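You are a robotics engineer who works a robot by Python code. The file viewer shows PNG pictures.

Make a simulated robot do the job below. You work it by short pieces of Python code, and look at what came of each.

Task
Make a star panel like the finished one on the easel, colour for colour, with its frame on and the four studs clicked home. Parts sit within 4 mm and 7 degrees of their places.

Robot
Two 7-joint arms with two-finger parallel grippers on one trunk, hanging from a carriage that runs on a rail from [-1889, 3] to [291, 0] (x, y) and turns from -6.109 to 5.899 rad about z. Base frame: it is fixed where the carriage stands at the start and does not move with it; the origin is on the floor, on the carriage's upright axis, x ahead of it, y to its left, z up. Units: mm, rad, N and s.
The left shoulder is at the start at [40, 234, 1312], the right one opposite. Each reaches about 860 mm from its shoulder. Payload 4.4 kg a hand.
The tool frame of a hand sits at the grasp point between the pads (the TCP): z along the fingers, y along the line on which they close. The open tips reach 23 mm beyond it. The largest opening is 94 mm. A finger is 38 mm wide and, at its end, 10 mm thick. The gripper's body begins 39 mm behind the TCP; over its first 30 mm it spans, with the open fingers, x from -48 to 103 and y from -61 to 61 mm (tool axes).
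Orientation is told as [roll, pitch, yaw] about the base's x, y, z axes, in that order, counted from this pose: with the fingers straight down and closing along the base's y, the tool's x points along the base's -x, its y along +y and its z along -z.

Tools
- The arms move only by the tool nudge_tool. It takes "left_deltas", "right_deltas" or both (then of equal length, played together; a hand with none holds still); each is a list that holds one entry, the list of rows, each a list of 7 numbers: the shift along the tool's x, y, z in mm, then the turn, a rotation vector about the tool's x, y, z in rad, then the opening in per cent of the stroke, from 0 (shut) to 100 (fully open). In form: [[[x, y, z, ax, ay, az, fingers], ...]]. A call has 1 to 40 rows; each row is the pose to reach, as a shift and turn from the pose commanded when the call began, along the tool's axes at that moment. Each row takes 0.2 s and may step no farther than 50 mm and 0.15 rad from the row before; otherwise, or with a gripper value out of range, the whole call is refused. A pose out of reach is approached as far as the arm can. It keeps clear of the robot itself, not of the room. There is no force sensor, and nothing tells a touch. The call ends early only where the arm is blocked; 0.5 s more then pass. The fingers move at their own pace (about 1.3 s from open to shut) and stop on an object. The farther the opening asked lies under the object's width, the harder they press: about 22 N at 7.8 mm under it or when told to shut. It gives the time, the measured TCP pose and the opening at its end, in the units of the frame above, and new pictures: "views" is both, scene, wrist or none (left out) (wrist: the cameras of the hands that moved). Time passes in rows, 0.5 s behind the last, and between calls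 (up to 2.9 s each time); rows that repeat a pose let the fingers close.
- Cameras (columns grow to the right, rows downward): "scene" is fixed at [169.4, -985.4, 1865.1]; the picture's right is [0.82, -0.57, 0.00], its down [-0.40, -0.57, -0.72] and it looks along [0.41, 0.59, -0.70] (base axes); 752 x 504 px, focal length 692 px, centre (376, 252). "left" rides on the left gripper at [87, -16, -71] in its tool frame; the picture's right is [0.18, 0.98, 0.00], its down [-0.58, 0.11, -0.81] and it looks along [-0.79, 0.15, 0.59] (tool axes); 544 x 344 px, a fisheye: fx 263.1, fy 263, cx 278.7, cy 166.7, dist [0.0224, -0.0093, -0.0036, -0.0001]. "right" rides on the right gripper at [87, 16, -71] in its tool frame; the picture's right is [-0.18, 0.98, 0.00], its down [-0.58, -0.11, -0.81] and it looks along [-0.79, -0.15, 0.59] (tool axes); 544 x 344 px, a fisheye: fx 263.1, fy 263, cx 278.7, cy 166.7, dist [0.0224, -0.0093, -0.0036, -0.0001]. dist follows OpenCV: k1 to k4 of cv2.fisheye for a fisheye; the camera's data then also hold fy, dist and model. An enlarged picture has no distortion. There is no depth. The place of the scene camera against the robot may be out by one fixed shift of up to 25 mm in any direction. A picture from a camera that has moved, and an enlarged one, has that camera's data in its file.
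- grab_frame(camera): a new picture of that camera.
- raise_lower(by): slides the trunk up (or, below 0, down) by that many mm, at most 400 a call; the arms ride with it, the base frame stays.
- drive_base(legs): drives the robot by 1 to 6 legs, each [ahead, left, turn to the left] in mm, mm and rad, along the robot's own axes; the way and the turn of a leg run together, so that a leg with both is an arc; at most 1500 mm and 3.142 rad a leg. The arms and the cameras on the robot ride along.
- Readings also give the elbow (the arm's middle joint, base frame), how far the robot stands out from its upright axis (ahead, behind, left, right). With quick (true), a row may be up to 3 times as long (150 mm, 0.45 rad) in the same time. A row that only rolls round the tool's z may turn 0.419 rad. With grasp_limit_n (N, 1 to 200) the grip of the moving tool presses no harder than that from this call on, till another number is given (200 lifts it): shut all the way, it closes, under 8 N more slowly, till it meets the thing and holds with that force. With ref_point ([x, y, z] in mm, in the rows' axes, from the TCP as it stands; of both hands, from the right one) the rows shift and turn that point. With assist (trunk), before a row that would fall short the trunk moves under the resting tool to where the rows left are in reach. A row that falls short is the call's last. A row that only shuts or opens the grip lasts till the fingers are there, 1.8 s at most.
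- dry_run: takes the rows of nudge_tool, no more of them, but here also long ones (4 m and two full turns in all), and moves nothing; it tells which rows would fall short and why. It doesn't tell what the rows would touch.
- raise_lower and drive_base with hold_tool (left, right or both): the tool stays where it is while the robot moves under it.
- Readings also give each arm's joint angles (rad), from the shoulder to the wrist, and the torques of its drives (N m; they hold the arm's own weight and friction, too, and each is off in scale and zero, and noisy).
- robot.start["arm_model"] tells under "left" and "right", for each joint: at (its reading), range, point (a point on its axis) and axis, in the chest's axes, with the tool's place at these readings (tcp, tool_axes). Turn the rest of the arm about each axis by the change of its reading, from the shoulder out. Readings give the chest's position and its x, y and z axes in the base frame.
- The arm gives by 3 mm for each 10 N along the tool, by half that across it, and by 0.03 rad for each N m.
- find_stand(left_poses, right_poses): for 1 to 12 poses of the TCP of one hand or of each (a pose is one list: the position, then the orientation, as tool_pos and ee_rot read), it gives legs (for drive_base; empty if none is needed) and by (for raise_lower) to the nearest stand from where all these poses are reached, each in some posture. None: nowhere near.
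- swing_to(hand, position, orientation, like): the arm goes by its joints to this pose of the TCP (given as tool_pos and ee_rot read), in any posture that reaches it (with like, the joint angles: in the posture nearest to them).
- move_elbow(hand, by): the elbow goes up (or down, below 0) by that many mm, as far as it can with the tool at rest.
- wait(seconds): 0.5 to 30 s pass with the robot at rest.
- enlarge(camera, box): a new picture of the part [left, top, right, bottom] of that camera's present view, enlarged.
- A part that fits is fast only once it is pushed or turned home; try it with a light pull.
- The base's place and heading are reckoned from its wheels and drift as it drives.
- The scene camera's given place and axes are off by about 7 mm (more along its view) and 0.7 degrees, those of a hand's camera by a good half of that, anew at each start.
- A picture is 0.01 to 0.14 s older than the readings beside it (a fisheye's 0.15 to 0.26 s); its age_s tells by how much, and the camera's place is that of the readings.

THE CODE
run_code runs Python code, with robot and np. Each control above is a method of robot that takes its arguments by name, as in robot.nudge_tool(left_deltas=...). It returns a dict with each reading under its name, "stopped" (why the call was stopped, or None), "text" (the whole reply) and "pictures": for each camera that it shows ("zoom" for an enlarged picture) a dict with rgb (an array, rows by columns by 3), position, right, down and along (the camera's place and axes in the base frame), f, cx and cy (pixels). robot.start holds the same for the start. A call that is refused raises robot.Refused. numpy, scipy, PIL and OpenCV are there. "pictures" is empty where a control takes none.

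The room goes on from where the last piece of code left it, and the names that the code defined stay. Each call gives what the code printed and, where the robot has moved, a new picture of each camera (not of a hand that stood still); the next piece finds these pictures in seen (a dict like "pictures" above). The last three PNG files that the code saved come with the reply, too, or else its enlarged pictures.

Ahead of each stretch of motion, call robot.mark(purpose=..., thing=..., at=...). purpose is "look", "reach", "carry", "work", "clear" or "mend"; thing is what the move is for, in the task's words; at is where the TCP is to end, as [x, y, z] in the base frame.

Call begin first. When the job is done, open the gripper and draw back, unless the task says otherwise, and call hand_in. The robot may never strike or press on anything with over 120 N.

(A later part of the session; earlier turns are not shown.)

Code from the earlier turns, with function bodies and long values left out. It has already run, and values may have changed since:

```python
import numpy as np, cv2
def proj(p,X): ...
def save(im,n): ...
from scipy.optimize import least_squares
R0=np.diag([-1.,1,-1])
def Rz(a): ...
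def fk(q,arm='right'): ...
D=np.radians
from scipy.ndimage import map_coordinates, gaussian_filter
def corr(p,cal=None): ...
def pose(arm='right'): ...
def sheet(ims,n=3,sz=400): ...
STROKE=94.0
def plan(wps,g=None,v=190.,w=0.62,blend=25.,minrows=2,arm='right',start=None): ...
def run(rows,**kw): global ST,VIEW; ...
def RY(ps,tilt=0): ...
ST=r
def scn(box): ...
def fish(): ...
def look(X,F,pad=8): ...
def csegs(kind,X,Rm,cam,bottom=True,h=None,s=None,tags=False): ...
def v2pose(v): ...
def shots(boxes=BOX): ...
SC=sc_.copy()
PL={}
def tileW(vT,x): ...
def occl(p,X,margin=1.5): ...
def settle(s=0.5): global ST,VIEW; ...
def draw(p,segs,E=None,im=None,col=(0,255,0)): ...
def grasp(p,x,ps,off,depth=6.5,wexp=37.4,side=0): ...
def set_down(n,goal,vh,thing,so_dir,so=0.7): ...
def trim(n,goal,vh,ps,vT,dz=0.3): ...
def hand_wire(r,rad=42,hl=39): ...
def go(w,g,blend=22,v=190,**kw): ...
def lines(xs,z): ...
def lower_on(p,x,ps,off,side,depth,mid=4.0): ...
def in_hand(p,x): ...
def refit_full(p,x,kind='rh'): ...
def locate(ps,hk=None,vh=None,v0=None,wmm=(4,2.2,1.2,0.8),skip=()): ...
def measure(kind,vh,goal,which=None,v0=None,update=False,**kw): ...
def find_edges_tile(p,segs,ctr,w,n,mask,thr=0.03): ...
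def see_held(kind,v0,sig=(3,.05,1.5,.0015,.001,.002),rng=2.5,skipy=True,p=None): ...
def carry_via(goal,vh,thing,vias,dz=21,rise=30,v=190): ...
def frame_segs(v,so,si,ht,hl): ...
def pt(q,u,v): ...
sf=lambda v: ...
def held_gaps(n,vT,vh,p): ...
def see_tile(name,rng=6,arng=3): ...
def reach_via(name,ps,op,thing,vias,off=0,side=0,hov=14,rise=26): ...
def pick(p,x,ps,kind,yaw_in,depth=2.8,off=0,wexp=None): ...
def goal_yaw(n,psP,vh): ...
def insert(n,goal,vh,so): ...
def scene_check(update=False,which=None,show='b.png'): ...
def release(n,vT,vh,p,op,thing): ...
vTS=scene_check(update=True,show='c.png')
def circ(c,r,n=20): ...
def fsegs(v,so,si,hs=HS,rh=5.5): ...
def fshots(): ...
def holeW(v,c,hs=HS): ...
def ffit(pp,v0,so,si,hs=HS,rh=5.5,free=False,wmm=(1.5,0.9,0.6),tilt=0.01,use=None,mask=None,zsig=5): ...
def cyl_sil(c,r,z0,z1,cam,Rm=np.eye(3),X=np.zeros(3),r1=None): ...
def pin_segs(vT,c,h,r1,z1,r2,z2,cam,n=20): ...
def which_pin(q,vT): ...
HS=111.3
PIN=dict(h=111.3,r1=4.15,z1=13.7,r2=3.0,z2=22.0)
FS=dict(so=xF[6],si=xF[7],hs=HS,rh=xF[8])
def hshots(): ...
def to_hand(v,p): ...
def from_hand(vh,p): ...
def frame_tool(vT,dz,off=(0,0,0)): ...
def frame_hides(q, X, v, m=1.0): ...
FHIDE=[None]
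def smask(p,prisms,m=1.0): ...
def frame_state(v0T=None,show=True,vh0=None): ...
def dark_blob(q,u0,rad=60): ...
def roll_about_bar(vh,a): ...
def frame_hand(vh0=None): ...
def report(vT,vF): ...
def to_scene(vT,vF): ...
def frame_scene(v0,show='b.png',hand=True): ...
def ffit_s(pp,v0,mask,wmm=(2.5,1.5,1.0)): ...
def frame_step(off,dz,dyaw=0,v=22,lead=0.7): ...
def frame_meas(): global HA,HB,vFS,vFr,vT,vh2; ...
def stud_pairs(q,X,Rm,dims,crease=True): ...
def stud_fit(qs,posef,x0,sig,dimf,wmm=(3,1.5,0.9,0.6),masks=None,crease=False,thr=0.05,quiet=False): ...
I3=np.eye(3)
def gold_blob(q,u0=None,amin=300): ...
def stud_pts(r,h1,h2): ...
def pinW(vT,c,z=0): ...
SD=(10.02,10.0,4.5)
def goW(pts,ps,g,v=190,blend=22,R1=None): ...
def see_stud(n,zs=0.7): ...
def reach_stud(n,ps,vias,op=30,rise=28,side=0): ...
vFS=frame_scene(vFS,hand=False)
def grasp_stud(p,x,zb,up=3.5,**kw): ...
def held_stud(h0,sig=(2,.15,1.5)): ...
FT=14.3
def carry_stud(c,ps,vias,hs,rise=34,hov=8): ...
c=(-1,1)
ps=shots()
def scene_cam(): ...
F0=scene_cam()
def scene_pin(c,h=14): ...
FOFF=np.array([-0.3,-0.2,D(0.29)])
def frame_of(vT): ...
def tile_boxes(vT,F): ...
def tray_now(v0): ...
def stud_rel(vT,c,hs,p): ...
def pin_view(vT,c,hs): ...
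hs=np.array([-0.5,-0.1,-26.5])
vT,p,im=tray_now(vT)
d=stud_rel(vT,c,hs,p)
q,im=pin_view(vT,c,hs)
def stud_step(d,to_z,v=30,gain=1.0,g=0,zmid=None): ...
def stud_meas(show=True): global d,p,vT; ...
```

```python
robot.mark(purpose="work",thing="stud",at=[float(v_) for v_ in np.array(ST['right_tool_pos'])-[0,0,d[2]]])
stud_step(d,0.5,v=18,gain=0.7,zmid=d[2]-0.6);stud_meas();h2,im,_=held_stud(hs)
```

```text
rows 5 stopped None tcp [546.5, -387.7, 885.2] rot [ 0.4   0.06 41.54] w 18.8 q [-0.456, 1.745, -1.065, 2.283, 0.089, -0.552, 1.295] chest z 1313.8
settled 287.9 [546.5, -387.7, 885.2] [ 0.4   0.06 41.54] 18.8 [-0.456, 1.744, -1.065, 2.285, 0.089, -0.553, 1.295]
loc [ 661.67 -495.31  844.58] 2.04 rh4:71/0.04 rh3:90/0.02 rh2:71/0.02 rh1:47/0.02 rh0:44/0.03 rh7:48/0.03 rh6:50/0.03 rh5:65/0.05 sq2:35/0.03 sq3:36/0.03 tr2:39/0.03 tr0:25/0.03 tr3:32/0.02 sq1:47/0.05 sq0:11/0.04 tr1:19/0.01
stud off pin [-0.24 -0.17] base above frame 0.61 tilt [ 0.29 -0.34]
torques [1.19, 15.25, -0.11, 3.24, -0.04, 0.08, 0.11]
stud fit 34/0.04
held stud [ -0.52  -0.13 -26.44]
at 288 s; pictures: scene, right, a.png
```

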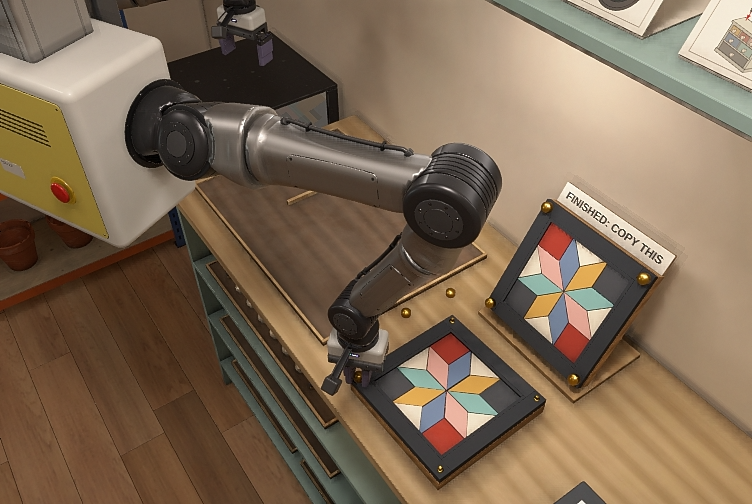

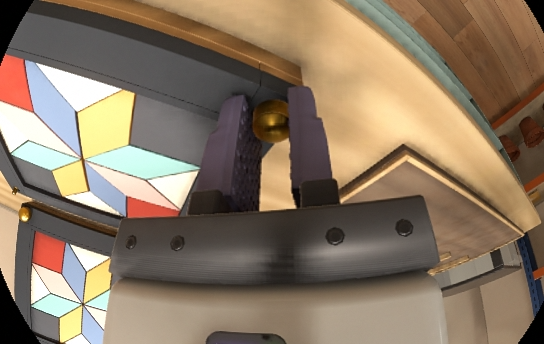

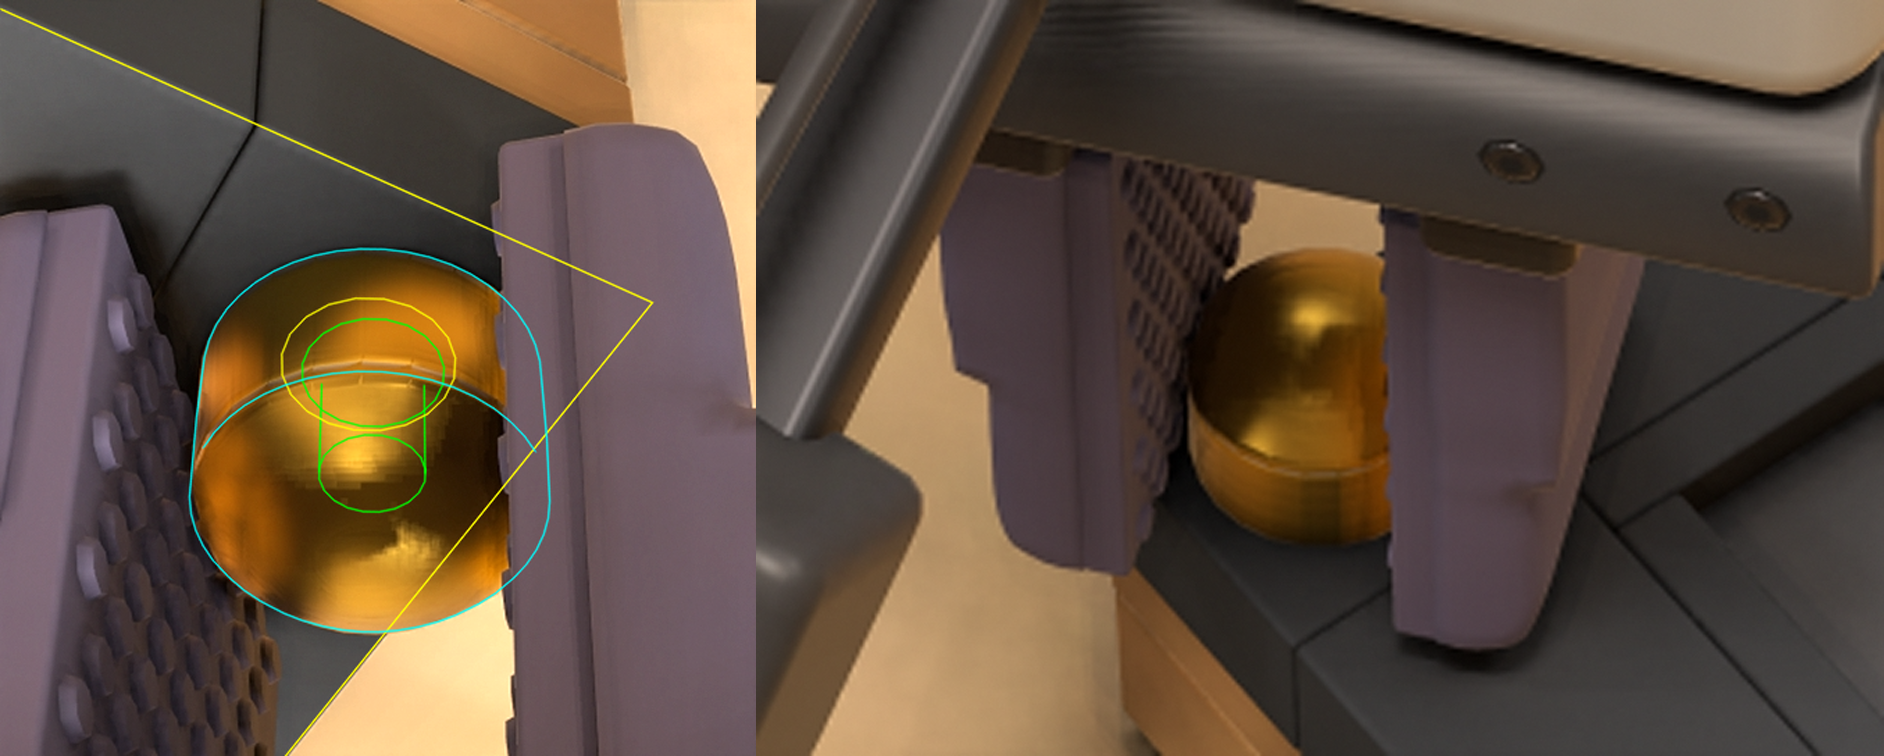

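```python
z_before=ST['right_tool_pos'][2];tq0=np.array(ST['right_joint torques'])
run([[0,0,z_,0,0,0,0] for z_ in (2.0,4.5,6.6,6.6)]);settle()
stud_meas();h2,im,_=held_stud(hs)
def jac_force(dtq):
    q=np.array(ST['right_joint angles']);P_,R_,pts,ax=fk(q,'right');J=np.cross(ax,P_-pts)/1000;return Rz(0.441)@np.linalg.lstsq(J,dtq,rcond=None)[0]
print('moved',ST['right_tool_pos'][2]-z_before,'force est',jac_force(np.array(ST['right_joint torques'])-tq0))
```

```text
rows 4 stopped None tcp [546.6, -387.7, 884.8] rot [ 0.46  0.17 41.65] w 18.8 q [-0.456, 1.74, -1.063, 2.283, 0.094, -0.552, 1.288] chest z 1312.9
settled 289.3 [546.0, -386.8, 886.0] [ 0.46  0.17 41.65] 18.8 [-0.456, 1.74, -1.063, 2.281, 0.094, -0.552, 1.288]
loc [ 661.08 -494.92  845.61] 2.02 rh4:71/0.04 rh3:89/0.02 rh2:70/0.02 rh1:45/0.02 rh0:41/0.02 rh7:48/0.02 rh6:49/0.02 rh5:65/0.06 sq2:36/0.02 sq3:35/0.02 tr2:39/0.04 tr0:24/0.04 tr3:33/0.02 sq1:48/0.05 sq0:11/0.04 tr1:18/0.02 rim:30/0.08
stud off pin [-0.23 -0.08] base above frame -0.20 tilt [ 0.4  -0.33]
torques [0.88, 12.24, 0.19, -0.17, -0.11, -0.17, 0.08]
stud fit 34/0.04
held stud [ -0.58  -0.1  -25.71]
moved 0.7999999999999545 force est [  1.51  -0.97 -18.18]
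at 289 s; pictures: scene, a.png
```

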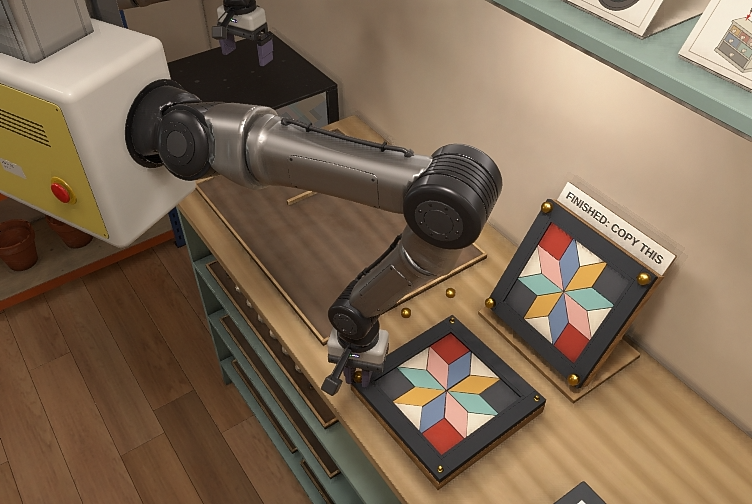

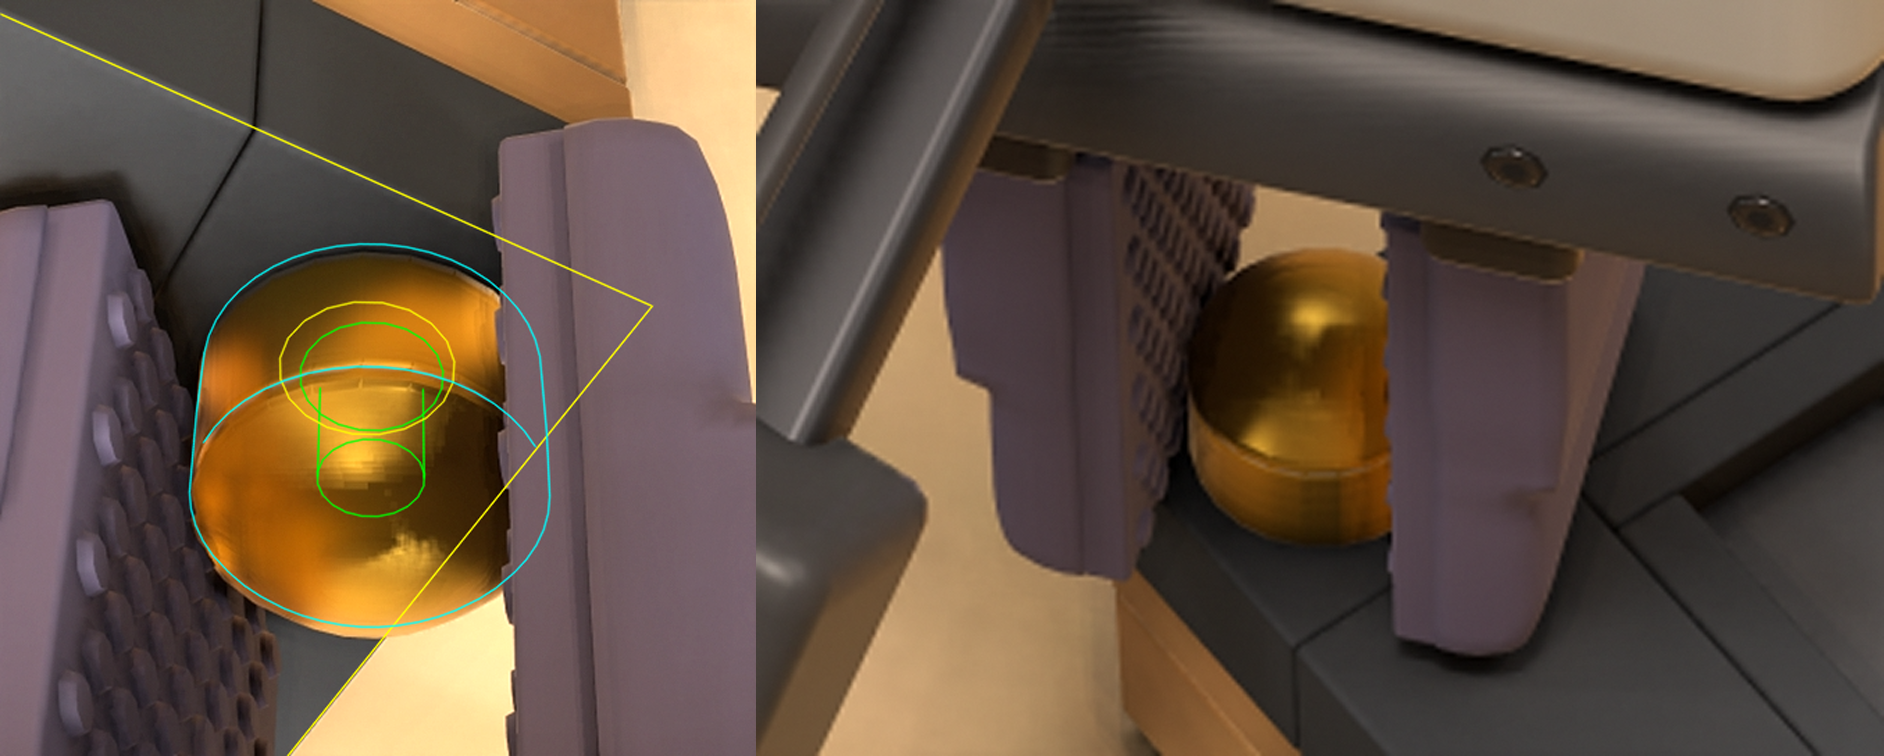

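```python
hs=h2.copy();qs0=scene_pin(c)
run([[0,0,z_,0,0,0,0] for z_ in (-3.0,-6.0,-8.4)]);settle()
stud_meas();h2,im,_=held_stud(hs);qs1=scene_pin(c)
print('force est',jac_force(np.array(ST['right_joint torques'])-tq0))
save(np.concatenate([qs0['rgb'],qs1['rgb']],1),'b.png')
```

```text
rows 3 stopped None tcp [546.7, -387.6, 886.7] rot [ 0.4   0.11 41.54] w 18.8 q [-0.454, 1.745, -1.068, 2.283, 0.089, -0.55, 1.297] chest z 1313.4
settled 290.8 [546.8, -387.6, 886.9] [ 0.4   0.11 41.54] 18.8 [-0.454, 1.745, -1.066, 2.283, 0.089, -0.55, 1.295]
loc [ 661.07 -495.57  845.54] 1.99 rh4:70/0.04 rh3:90/0.02 rh2:70/0.03 rh1:47/0.04 rh0:42/0.02 rh7:48/0.05 rh6:49/0.04 rh5:64/0.04 sq2:35/0.04 sq3:29/0.05 tr2:38/0.04 tr0:24/0.02 tr3:32/0.03 sq1:47/0.06 sq0:11/0.05 tr1:19/0.02
stud off pin [-0.45 -0.18] base above frame 1.02 tilt [ 0.31 -0.31]
torques [0.78, 15.35, -0.04, 5.23, 0.04, 0.31, 0.08]
stud fit 34/0.04
held stud [ -0.56  -0.12 -25.76]
force est [-1.74  1.93  5.4 ]
at 291 s; pictures: scene, a.png, b.png
```

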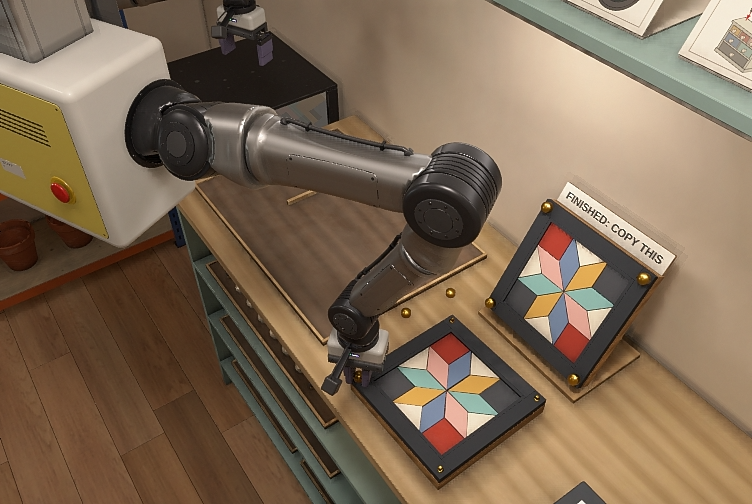

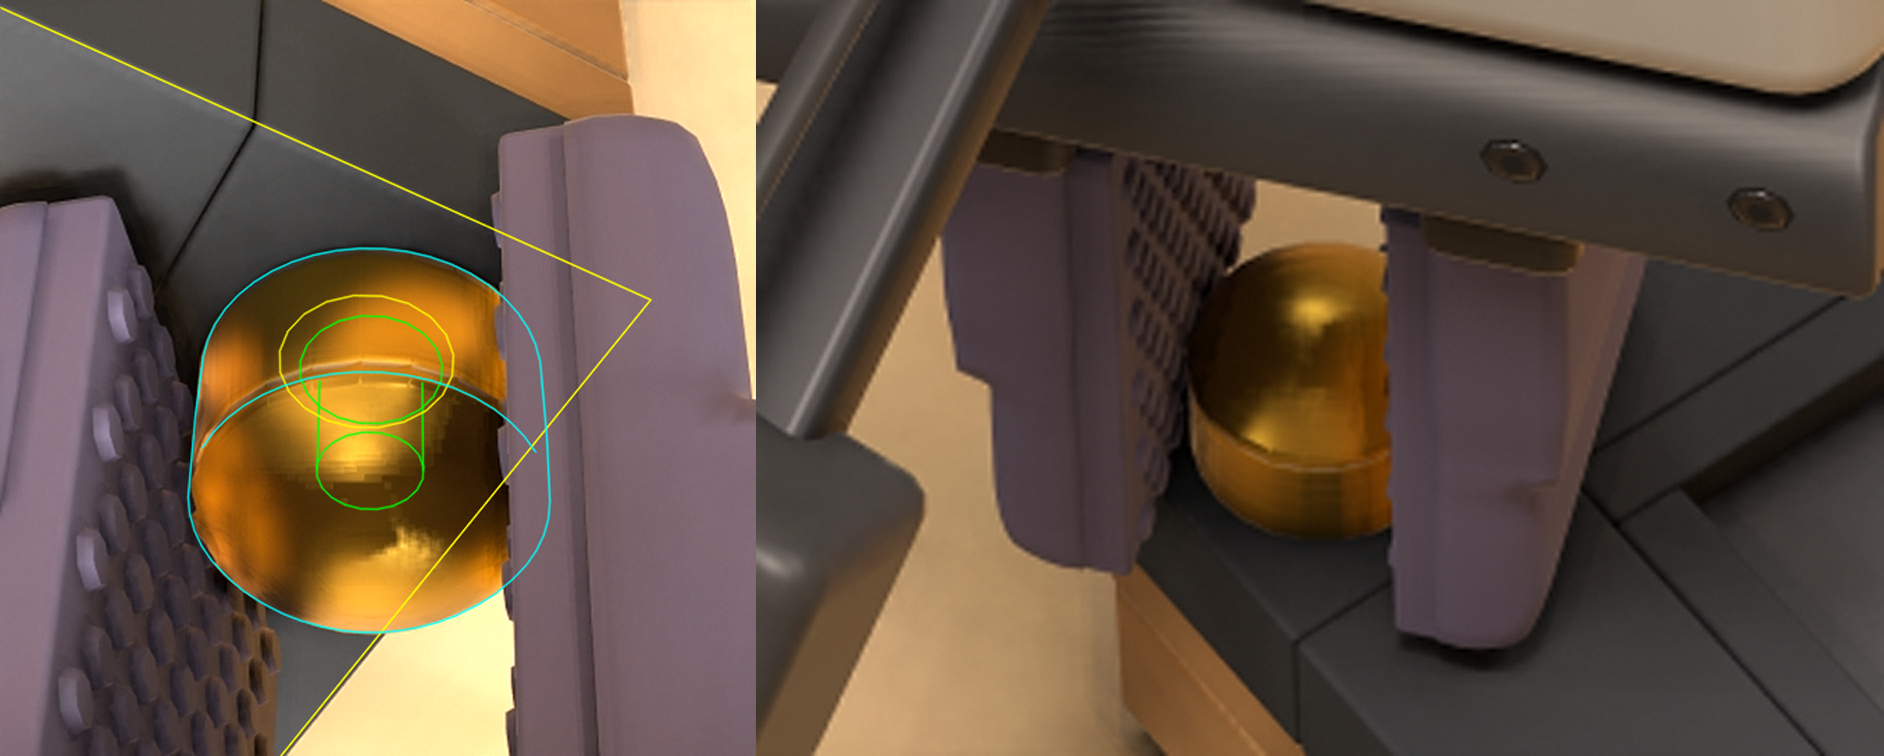

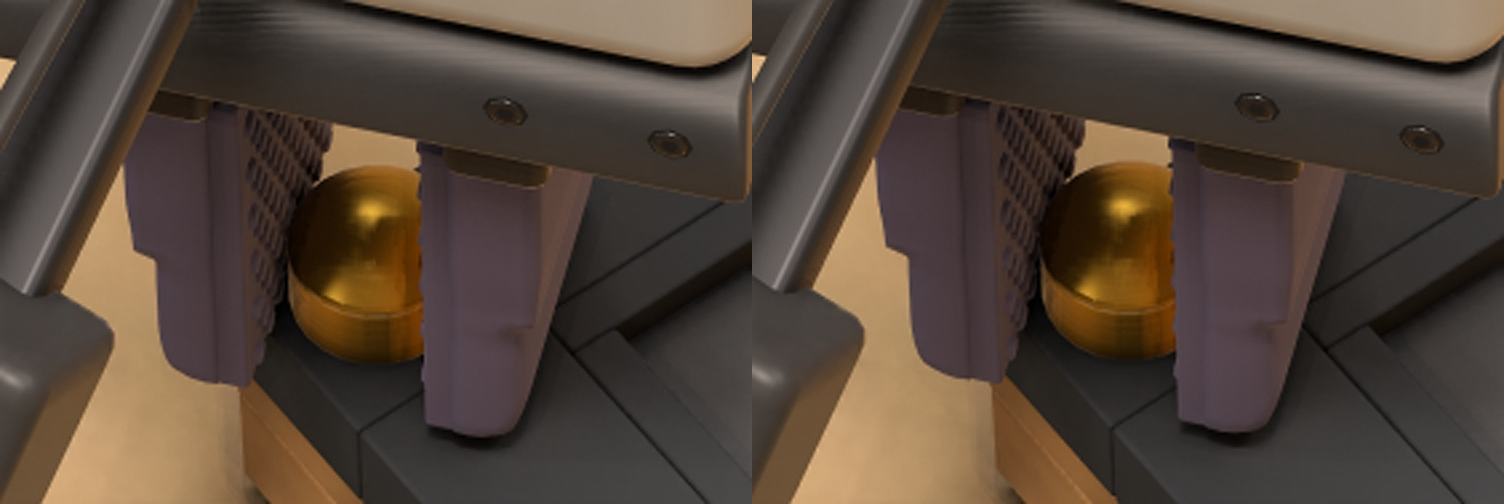

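```python
def shift(a,b,box):
    l,t,r_,bt=box;A=cv2.GaussianBlur(np.log(a['rgb'].astype(np.float32).sum(2)+20),(0,0),1.5);B=cv2.GaussianBlur(np.log(b['rgb'].astype(np.float32).sum(2)+20),(0,0),1.5)
    yy,xx=np.mgrid[t:bt,l:r_];T0=A[t:bt,l:r_]
    def f(s): e=map_coordinates(B,[yy+s[1],xx+s[0]],order=1)-T0;return (e-e.mean()).ravel()
    return least_squares(f,[0.,-1.],diff_step=None,x_scale=1,jac='3-point').x
for nm,bx in dict(stud=(300,160,410,360),finger=(150,230,260,390),frame_seam=(330,385,420,470),frame_in=(560,300,700,420),tray=(225,400,300,500)).items(): print(nm,shift(qs0,qs1,bx))
print(qs0['f']/np.linalg.norm(pinW(vTS,c,22)-qs0['position']))
vF2=frame_scene(vFS,hand=True);report(vTS,vF2)
```

```text
stud [ 0.52 -4.17]
finger [ 0.43 -4.05]
frame_seam [ 0.52 -3.83]
frame_in [ 0.82 -3.65]
tray [ 0.73 -3.25]
8.788826771251662
scene frame [ 660.55 -496.37  859.15] [ 2.15 -0.03  0.08] 0:32/-0.00 3:37/0.01 4:18/0.04 7:36/-0.02 h0:19/0.02 h1:20/-0.16 1:45/-0.01 2:43/-0.02 5:38/-0.01 6:31/-0.01 h2:18/0.10 h3:19/0.04
 hole (1, 1) off [-1.29 -0.19] bottom above rim 2.71
 hole (-1, 1) off [-1.29 -1.24] bottom above rim 3.04
 hole (-1, -1) off [-0.24 -1.24] bottom above rim 2.73
 hole (1, -1) off [-0.25 -0.19] bottom above rim 2.41
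at 291 s; pictures: b.png
```

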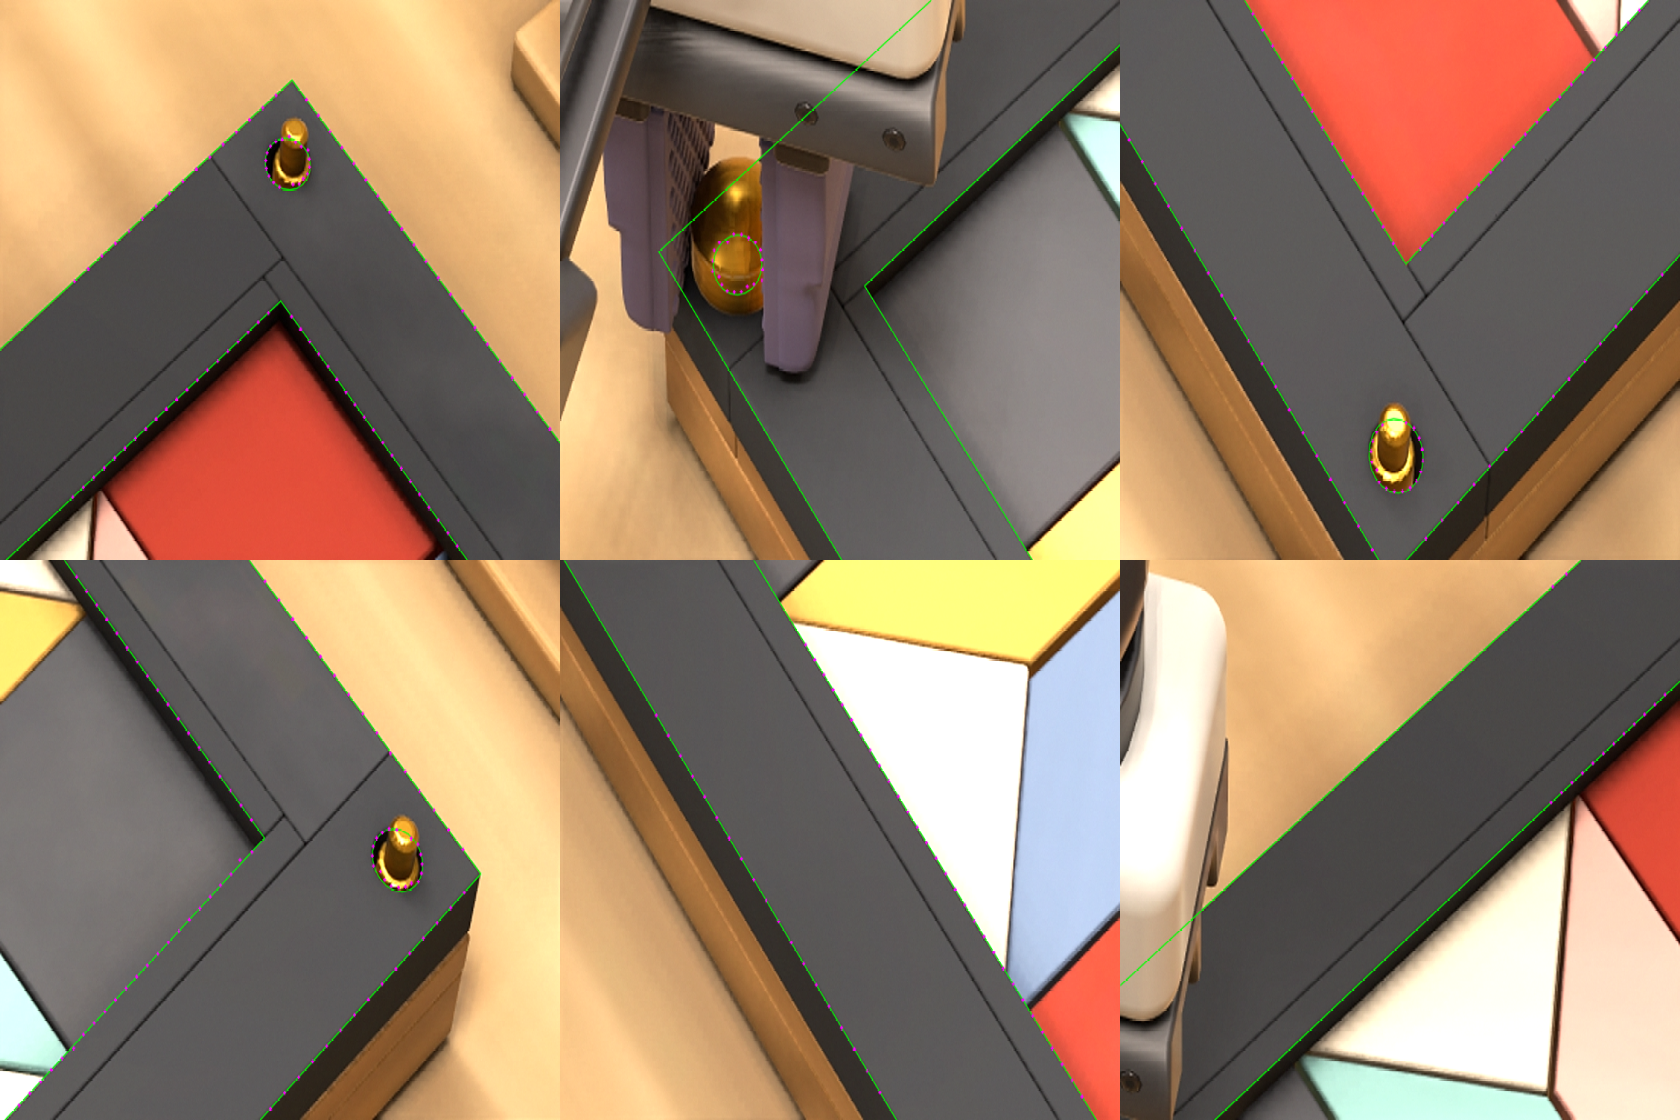

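```python
def let_go(down,op=28):
    robot.mark(purpose="clear",thing="stud",at=list(ST['right_tool_pos']))
    run([[0,0,down,0,0,0,0],[0,0,down,0,0,0,op/STROKE*100]])
let_go(2.0)
reach_stud('s2',0.,[[650,-330,905]],op=28,rise=26,side=-1)
p,x,im=see_stud('s2');save(im,'a.png')
def scene_stud(c,show=None):
    q=scene_pin(c,12);X0=pinW(vTS,c,15.3)
    x,ims=stud_fit([q],lambda x,i:(x,I3),X0,[0.15,0.15,3],lambda x:SD,wmm=(1.5,1,.6),quiet=True)
    X,Rm=v2pose(vTS);print('scene stud',c,Rm.T@(x-X)-np.r_[np.array(c)*HS,0]);return ims[0]
save(scene_stud(c),'b.png')
```

```text
rows 2 stopped None tcp [546.0, -386.8, 887.8] rot [ 0.4   0.   41.77] w 27.5 q [-0.454, 1.745, -1.072, 2.285, 0.082, -0.55, 1.297] chest z 1313.8
rows 10 stopped None tcp [726.8, -290.4, 867.3] rot [-0.23  0.29  0.11] w 27.5 q [-0.288, 1.314, -0.442, 2.023, 0.962, -1.073, 1.07] chest z 1312.9
settled 294.6 [726.4, -290.2, 867.3] [-0.23  0.17  0.23] 27.5 [-0.288, 1.316, -0.442, 2.025, 0.96, -1.072, 1.072]
stud fit 60/0.04
s2 seen [ 725.08 -289.36  820.02] d [-0.42 -1.16  0.82]
scene stud (-1, 1) [ 0.03 -0.04 14.64]
at 295 s; pictures: scene, right, a.png, b.png
```

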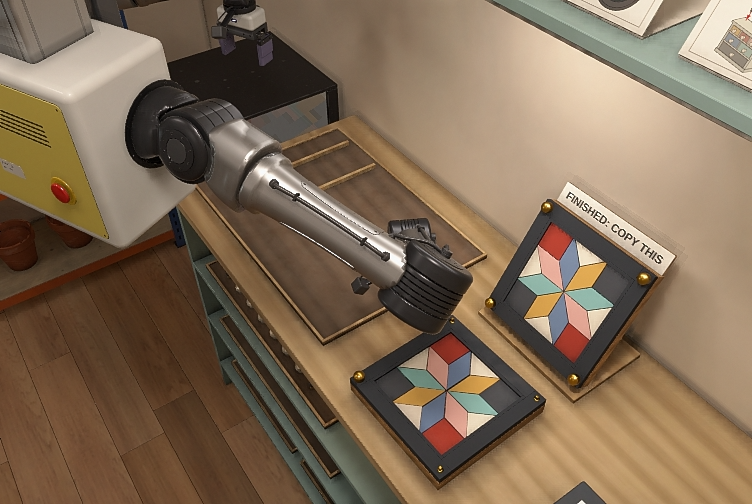

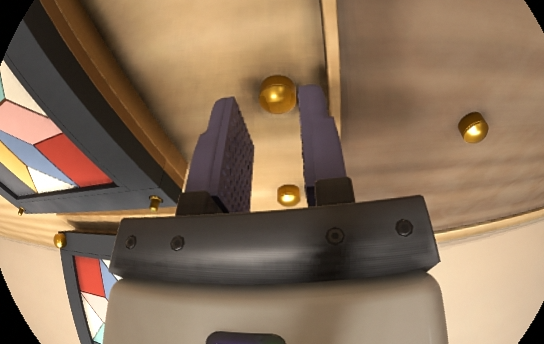

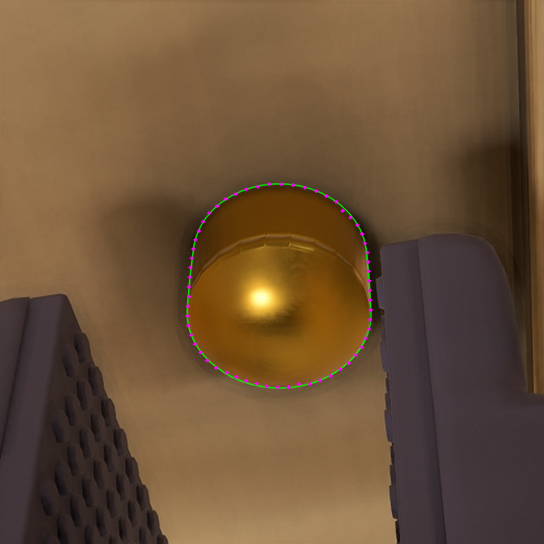

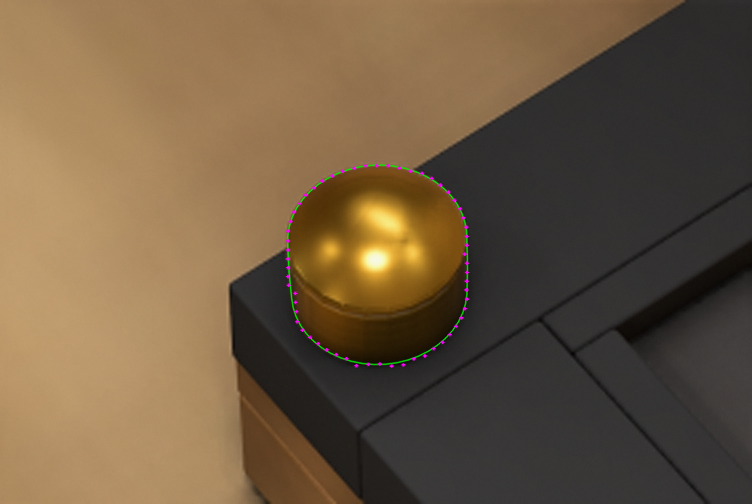

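```python
grasp_stud(p,x,819.9,up=3.8)
hs,im,qh=held_stud([0,0,-28]);save(im,'b.png')
c=(1,-1);vT=np.array([660.5,-494.3,845.3,D(2.0),D(-0.06),D(0.03)])
carry_stud(c,D(16),[[728,-335,910],[752,-480,914]],hs,rise=38,hov=9)
hs,im,qh=held_stud(hs);save(im,'b.png');stud_meas()
```

```text
rows 5 stopped None tcp [726.1, -287.8, 848.8] rot [-0.23  0.17  0.23] w 18.7 q [-0.264, 1.255, -0.464, 1.977, 0.927, -1.082, 1.044] chest z 1312.9
settled 297.1 [726.1, -287.8, 848.8] [-0.23  0.17  0.23] 18.7 [-0.264, 1.255, -0.464, 1.977, 0.927, -1.082, 1.045]
stud fit 34/0.03
held stud [ -0.47   0.03 -28.28]
rows 14 stopped None tcp [774.2, -601.6, 902.8] rot [-0.11 -0.4  15.76] w 18.7 q [-0.106, 1.695, -1.047, 1.319, 2.283, -0.55, -0.559] chest z 1312.9
settled 300.9 [776.2, -602.0, 903.4] [-0.11 -0.4  15.76] 18.7 [-0.106, 1.695, -1.045, 1.318, 2.281, -0.553, -0.557]
stud fit 34/0.04
held stud [ -0.49   0.03 -28.4 ]
loc [ 659.9  -493.64  845.43] 1.97 rh4:1/0.21 rh1:24/0.02 rh0:47/0.05 rh7:63/0.04 rh6:43/0.02 rh5:15/0.02 sq0:29/0.14 sq3:33/0.16 tr0:31/0.03 tr3:11/0.06
stud off pin [ 0.29 -1.9 ] base above frame 15.40 tilt [-0.41 -0.02]
torques [3.13, 24.09, 3.57, -3.83, -0.08, 0.06, 0.13]
at 301 s; pictures: scene, right, b.png, a.png
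```

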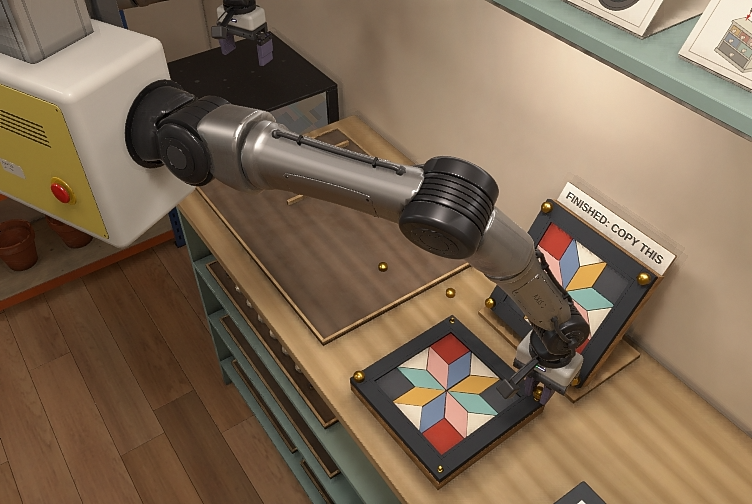

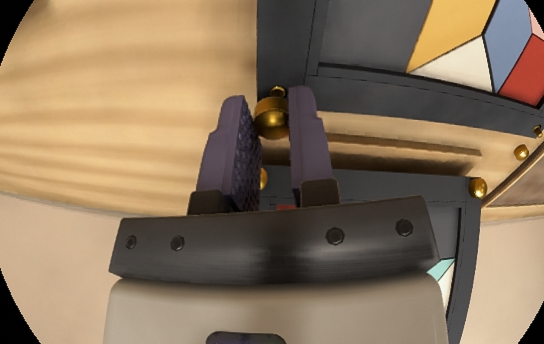

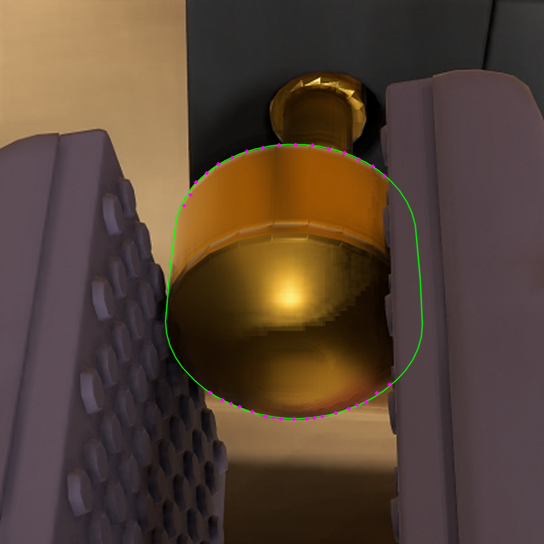

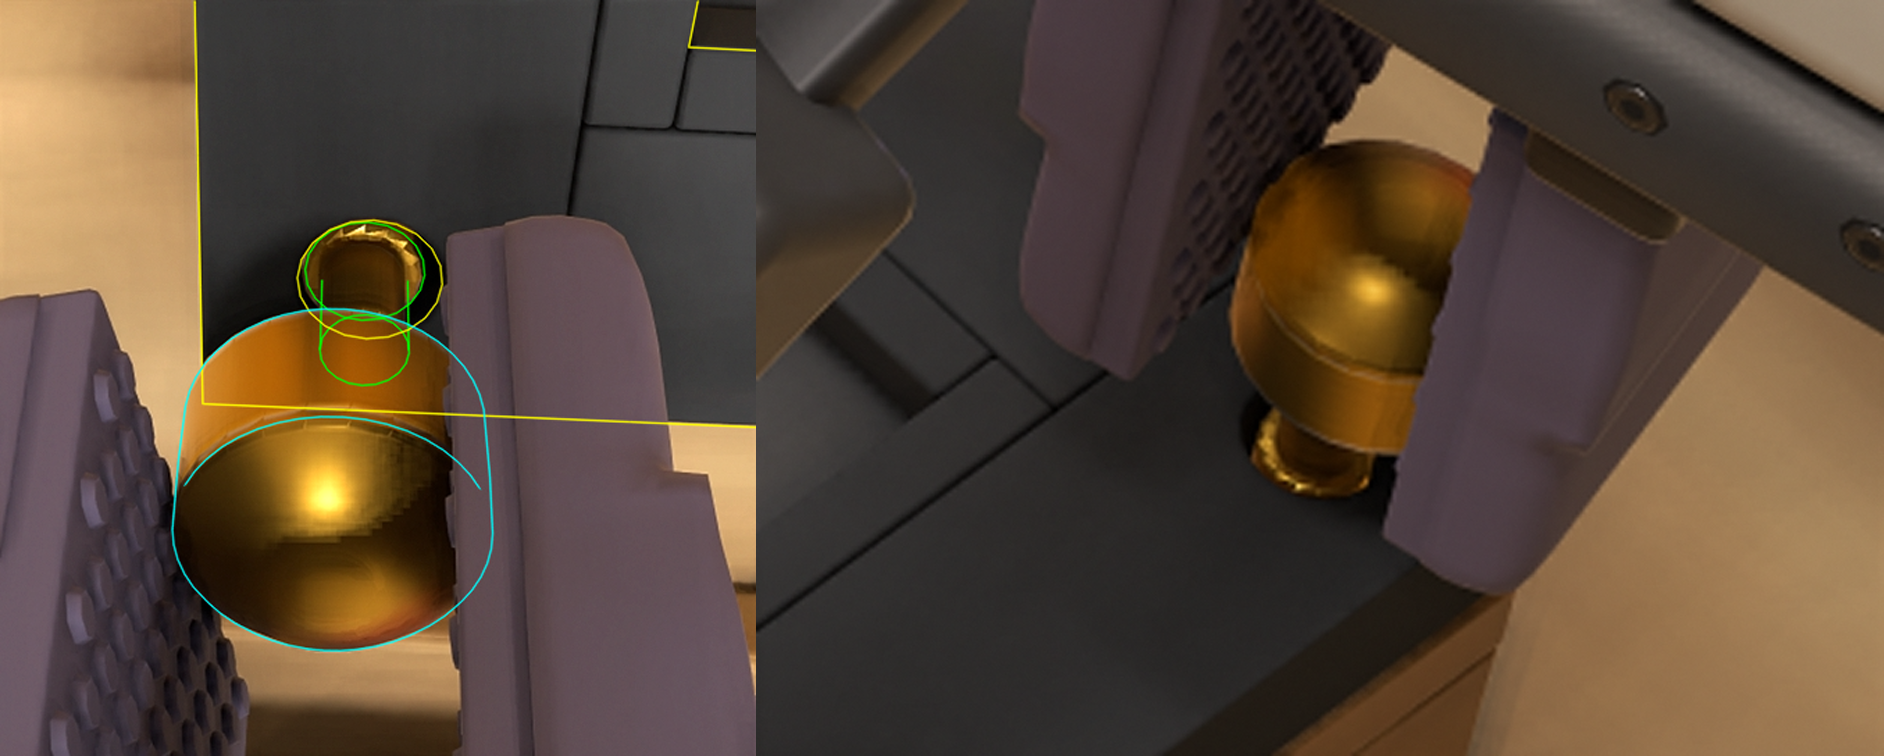

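```python
stud_step(d,9.8,v=30,gain=0.85,zmid=12.5);stud_meas()
```

```text
rows 3 stopped None tcp [774.4, -598.2, 897.4] rot [-0.23 -0.4  15.64] w 18.7 q [-0.11, 1.682, -1.038, 1.316, 2.262, -0.55, -0.543] chest z 1312.9
settled 302.3 [774.5, -598.2, 897.5] [-0.29 -0.46 15.7 ] 18.7 [-0.11, 1.682, -1.038, 1.316, 2.262, -0.548, -0.543]
loc [ 659.74 -493.52  845.17] 1.98 rh1:22/0.10 rh0:47/0.05 rh7:58/0.04 rh6:44/0.03 rh5:14/0.03 sq0:31/0.14 sq3:31/0.15 tr0:28/0.07 tr3:11/0.06
stud off pin [-0.2   0.66] base above frame 10.13 tilt [-0.45  0.05]
torques [3.21, 24.04, 3.57, -3.8, 0.0, 0.01, 0.06]
at 302 s; pictures: scene, right, a.png
```

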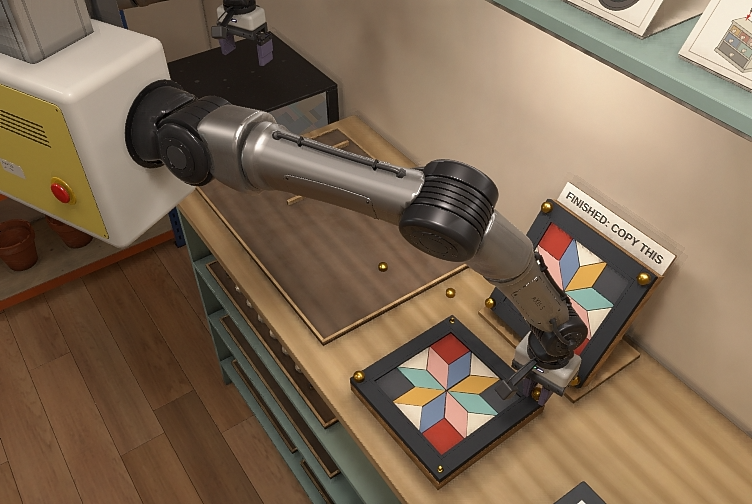

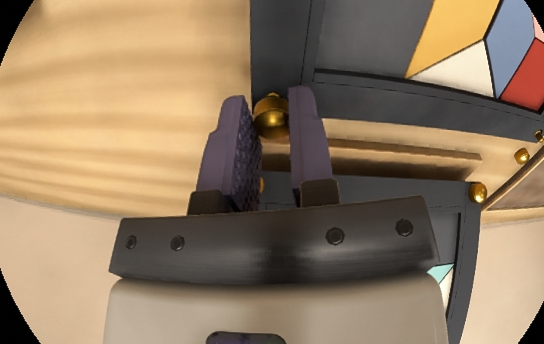

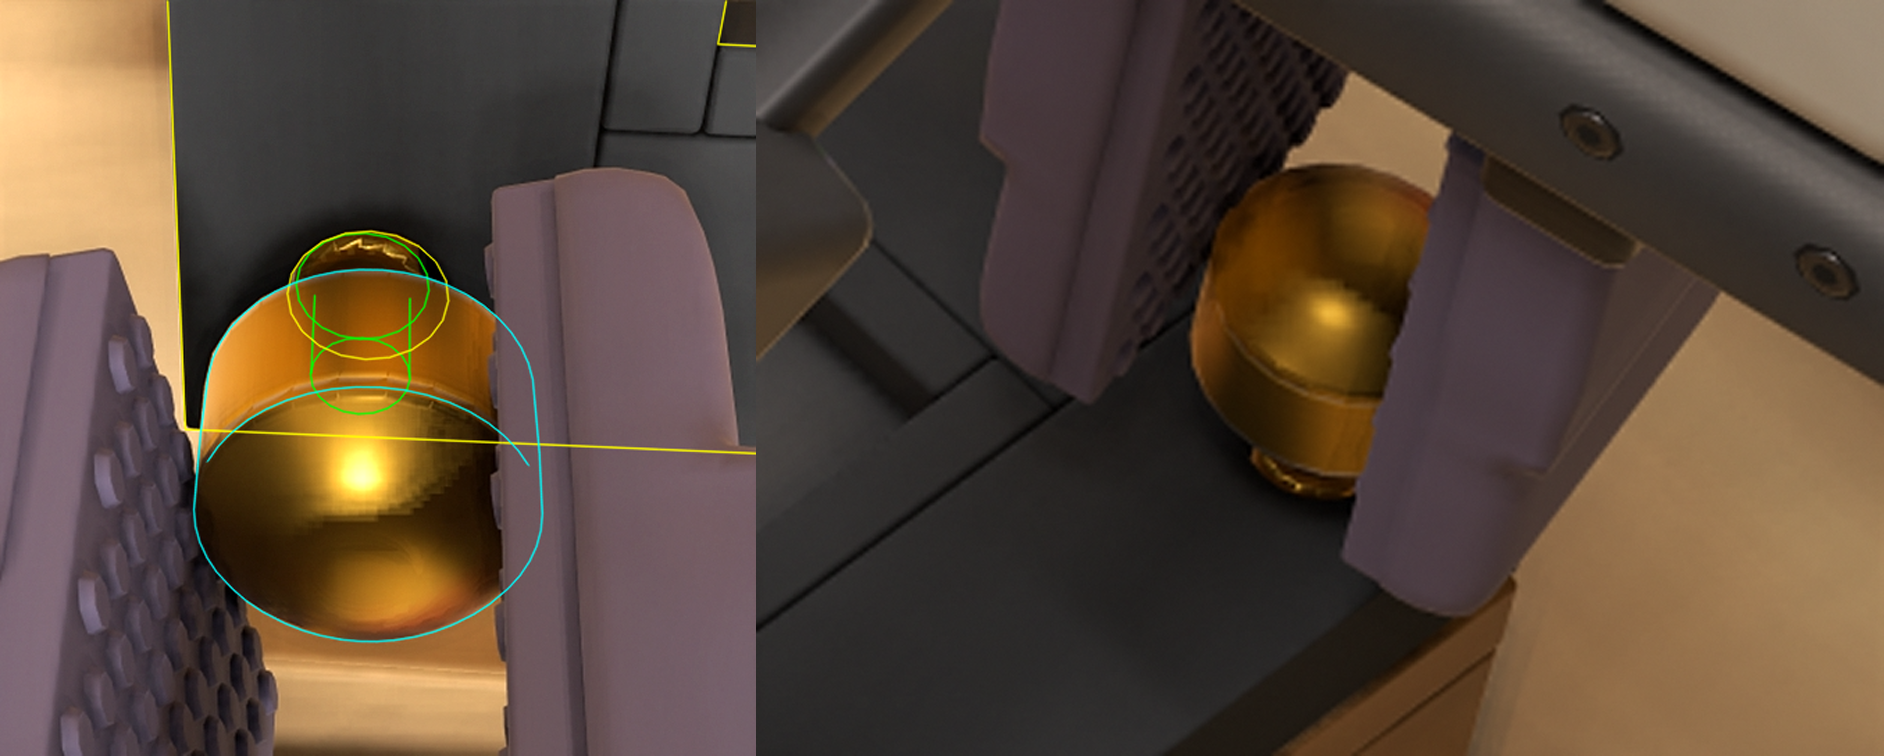

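```python
def seat_and_test(press=6.4,pull=2.6):
    global hs,tq0,qs0,qs1
    robot.mark(purpose="work",thing="stud",at=[float(v_) for v_ in np.array(ST['right_tool_pos'])-[0,0,d[2]]])
    stud_step(d,0.9,v=18,gain=0.55,zmid=d[2]-0.8);stud_meas(False);h2,im,_=held_stud(hs)
    if d[2]+h2[2]-hs[2]>3.2: print('NOT ON');stud_meas();return False
    tq0=np.array(ST['right_joint torques']);gap=max(0,d[2]+h2[2]-hs[2]-0.4);z0=d[2];t=press+gap
    run([[0,0,float(z_),0,0,0,0] for z_ in (t*.3,t*.7,t,t)]);settle()
    hs,im,_=held_stud(h2);stud_meas(False);print('PRESS force',jac_force(np.array(ST['right_joint torques'])-tq0));qs0=scene_pin(c);d0=d.copy()
    went=gap+(hs[2]-h2[2]);b=t-went+pull
    run([[0,0,-float(z_),0,0,0,0] for z_ in (b*.35,b*.7,b)]);settle()
    stud_meas();h3,im,_=held_stud(hs);print('PULL force',jac_force(np.array(ST['right_joint torques'])-tq0),'stud rose against tiles %.2f'%(d[2]-d0[2]));qs1=scene_pin(c)
    save(np.concatenate([qs0['rgb'],qs1['rgb']],1),'b.png');return True
seat_and_test()
```

```text
rows 6 stopped None tcp [776.2, -600.9, 890.0] rot [-0.17 -0.29 15.76] w 18.7 q [-0.11, 1.656, -1.031, 1.293, 2.244, -0.553, -0.539] chest z 1312.9
settled 304.2 [776.2, -601.0, 890.1] [-0.17 -0.29 15.76] 18.7 [-0.11, 1.658, -1.031, 1.293, 2.244, -0.553, -0.539]
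loc [ 659.66 -494.34  845.54] 1.97 rh1:16/0.09 rh0:71/0.02 rh7:84/0.05 rh6:48/0.03 rh5:10/0.04 sq0:30/0.04 sq3:44/0.14 tr0:47/0.03 tr3:10/0.05
stud off pin [ 0.12 -0.12] base above frame 1.49 tilt [-0.36  0.07]
torques [2.56, 22.84, 3.38, -3.42, -0.04, 0.11, 0.14]
stud fit 33/0.03
held stud [ -0.54   0.03 -28.34]
rows 4 stopped None tcp [776.5, -599.9, 886.7] rot [ 0.06  0.   15.81] w 18.7 q [-0.108, 1.646, -1.025, 1.283, 2.232, -0.565, -0.538] chest z 1313.0
settled 305.7 [776.5, -599.9, 886.7] [ 0.06  0.   15.81] 18.7 [-0.108, 1.646, -1.025, 1.283, 2.232, -0.565, -0.536]
stud fit 34/0.04
held stud [ -0.92  -0.03 -26.3 ]
loc [ 660.47 -492.56  846.  ] 1.91 rh1:30/0.08 rh0:82/0.03 rh7:100/0.05 rh6:86/0.03 rh5:20/0.05 sq0:33/0.13 sq3:51/0.11 tr0:46/0.05 tr3:20/0.05
stud off pin [-0.27 -0.12] base above frame 0.44 tilt [-0.02 -0.09]
torques [1.9, 18.44, 2.47, -4.14, -0.24, 0.83, 0.16]
PRESS force [  4.71  -4.06 -13.27]
rows 3 stopped None tcp [776.4, -599.8, 886.7] rot [-0.11 -0.17 15.7 ] w 18.7 q [-0.108, 1.649, -1.028, 1.286, 2.236, -0.557, -0.538] chest z 1312.8
settled 306.9 [776.3, -599.9, 886.8] [-0.11 -0.29 15.7 ] 18.7 [-0.108, 1.649, -1.03, 1.286, 2.238, -0.555, -0.538]
loc [ 660.23 -493.25  845.73] 1.88 rh1:28/0.09 rh0:82/0.03 rh7:107/0.04 rh6:88/0.03 rh5:18/0.05 sq0:40/0.13 sq3:65/0.10 tr0:52/0.05 tr3:20/0.06
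stud off pin [-0.27 -0.11] base above frame 0.45 tilt [-0.34 -0.02]
torques [3.0, 24.07, 3.47, -2.55, 0.2, -0.64, 0.13]
stud fit 33/0.06
held stud [ -1.02  -0.07 -26.24]
PULL force [-3.01  3.06  5.83] stud rose against tiles 0.00
at 307 s; pictures: scene, right, a.png, b.png
```

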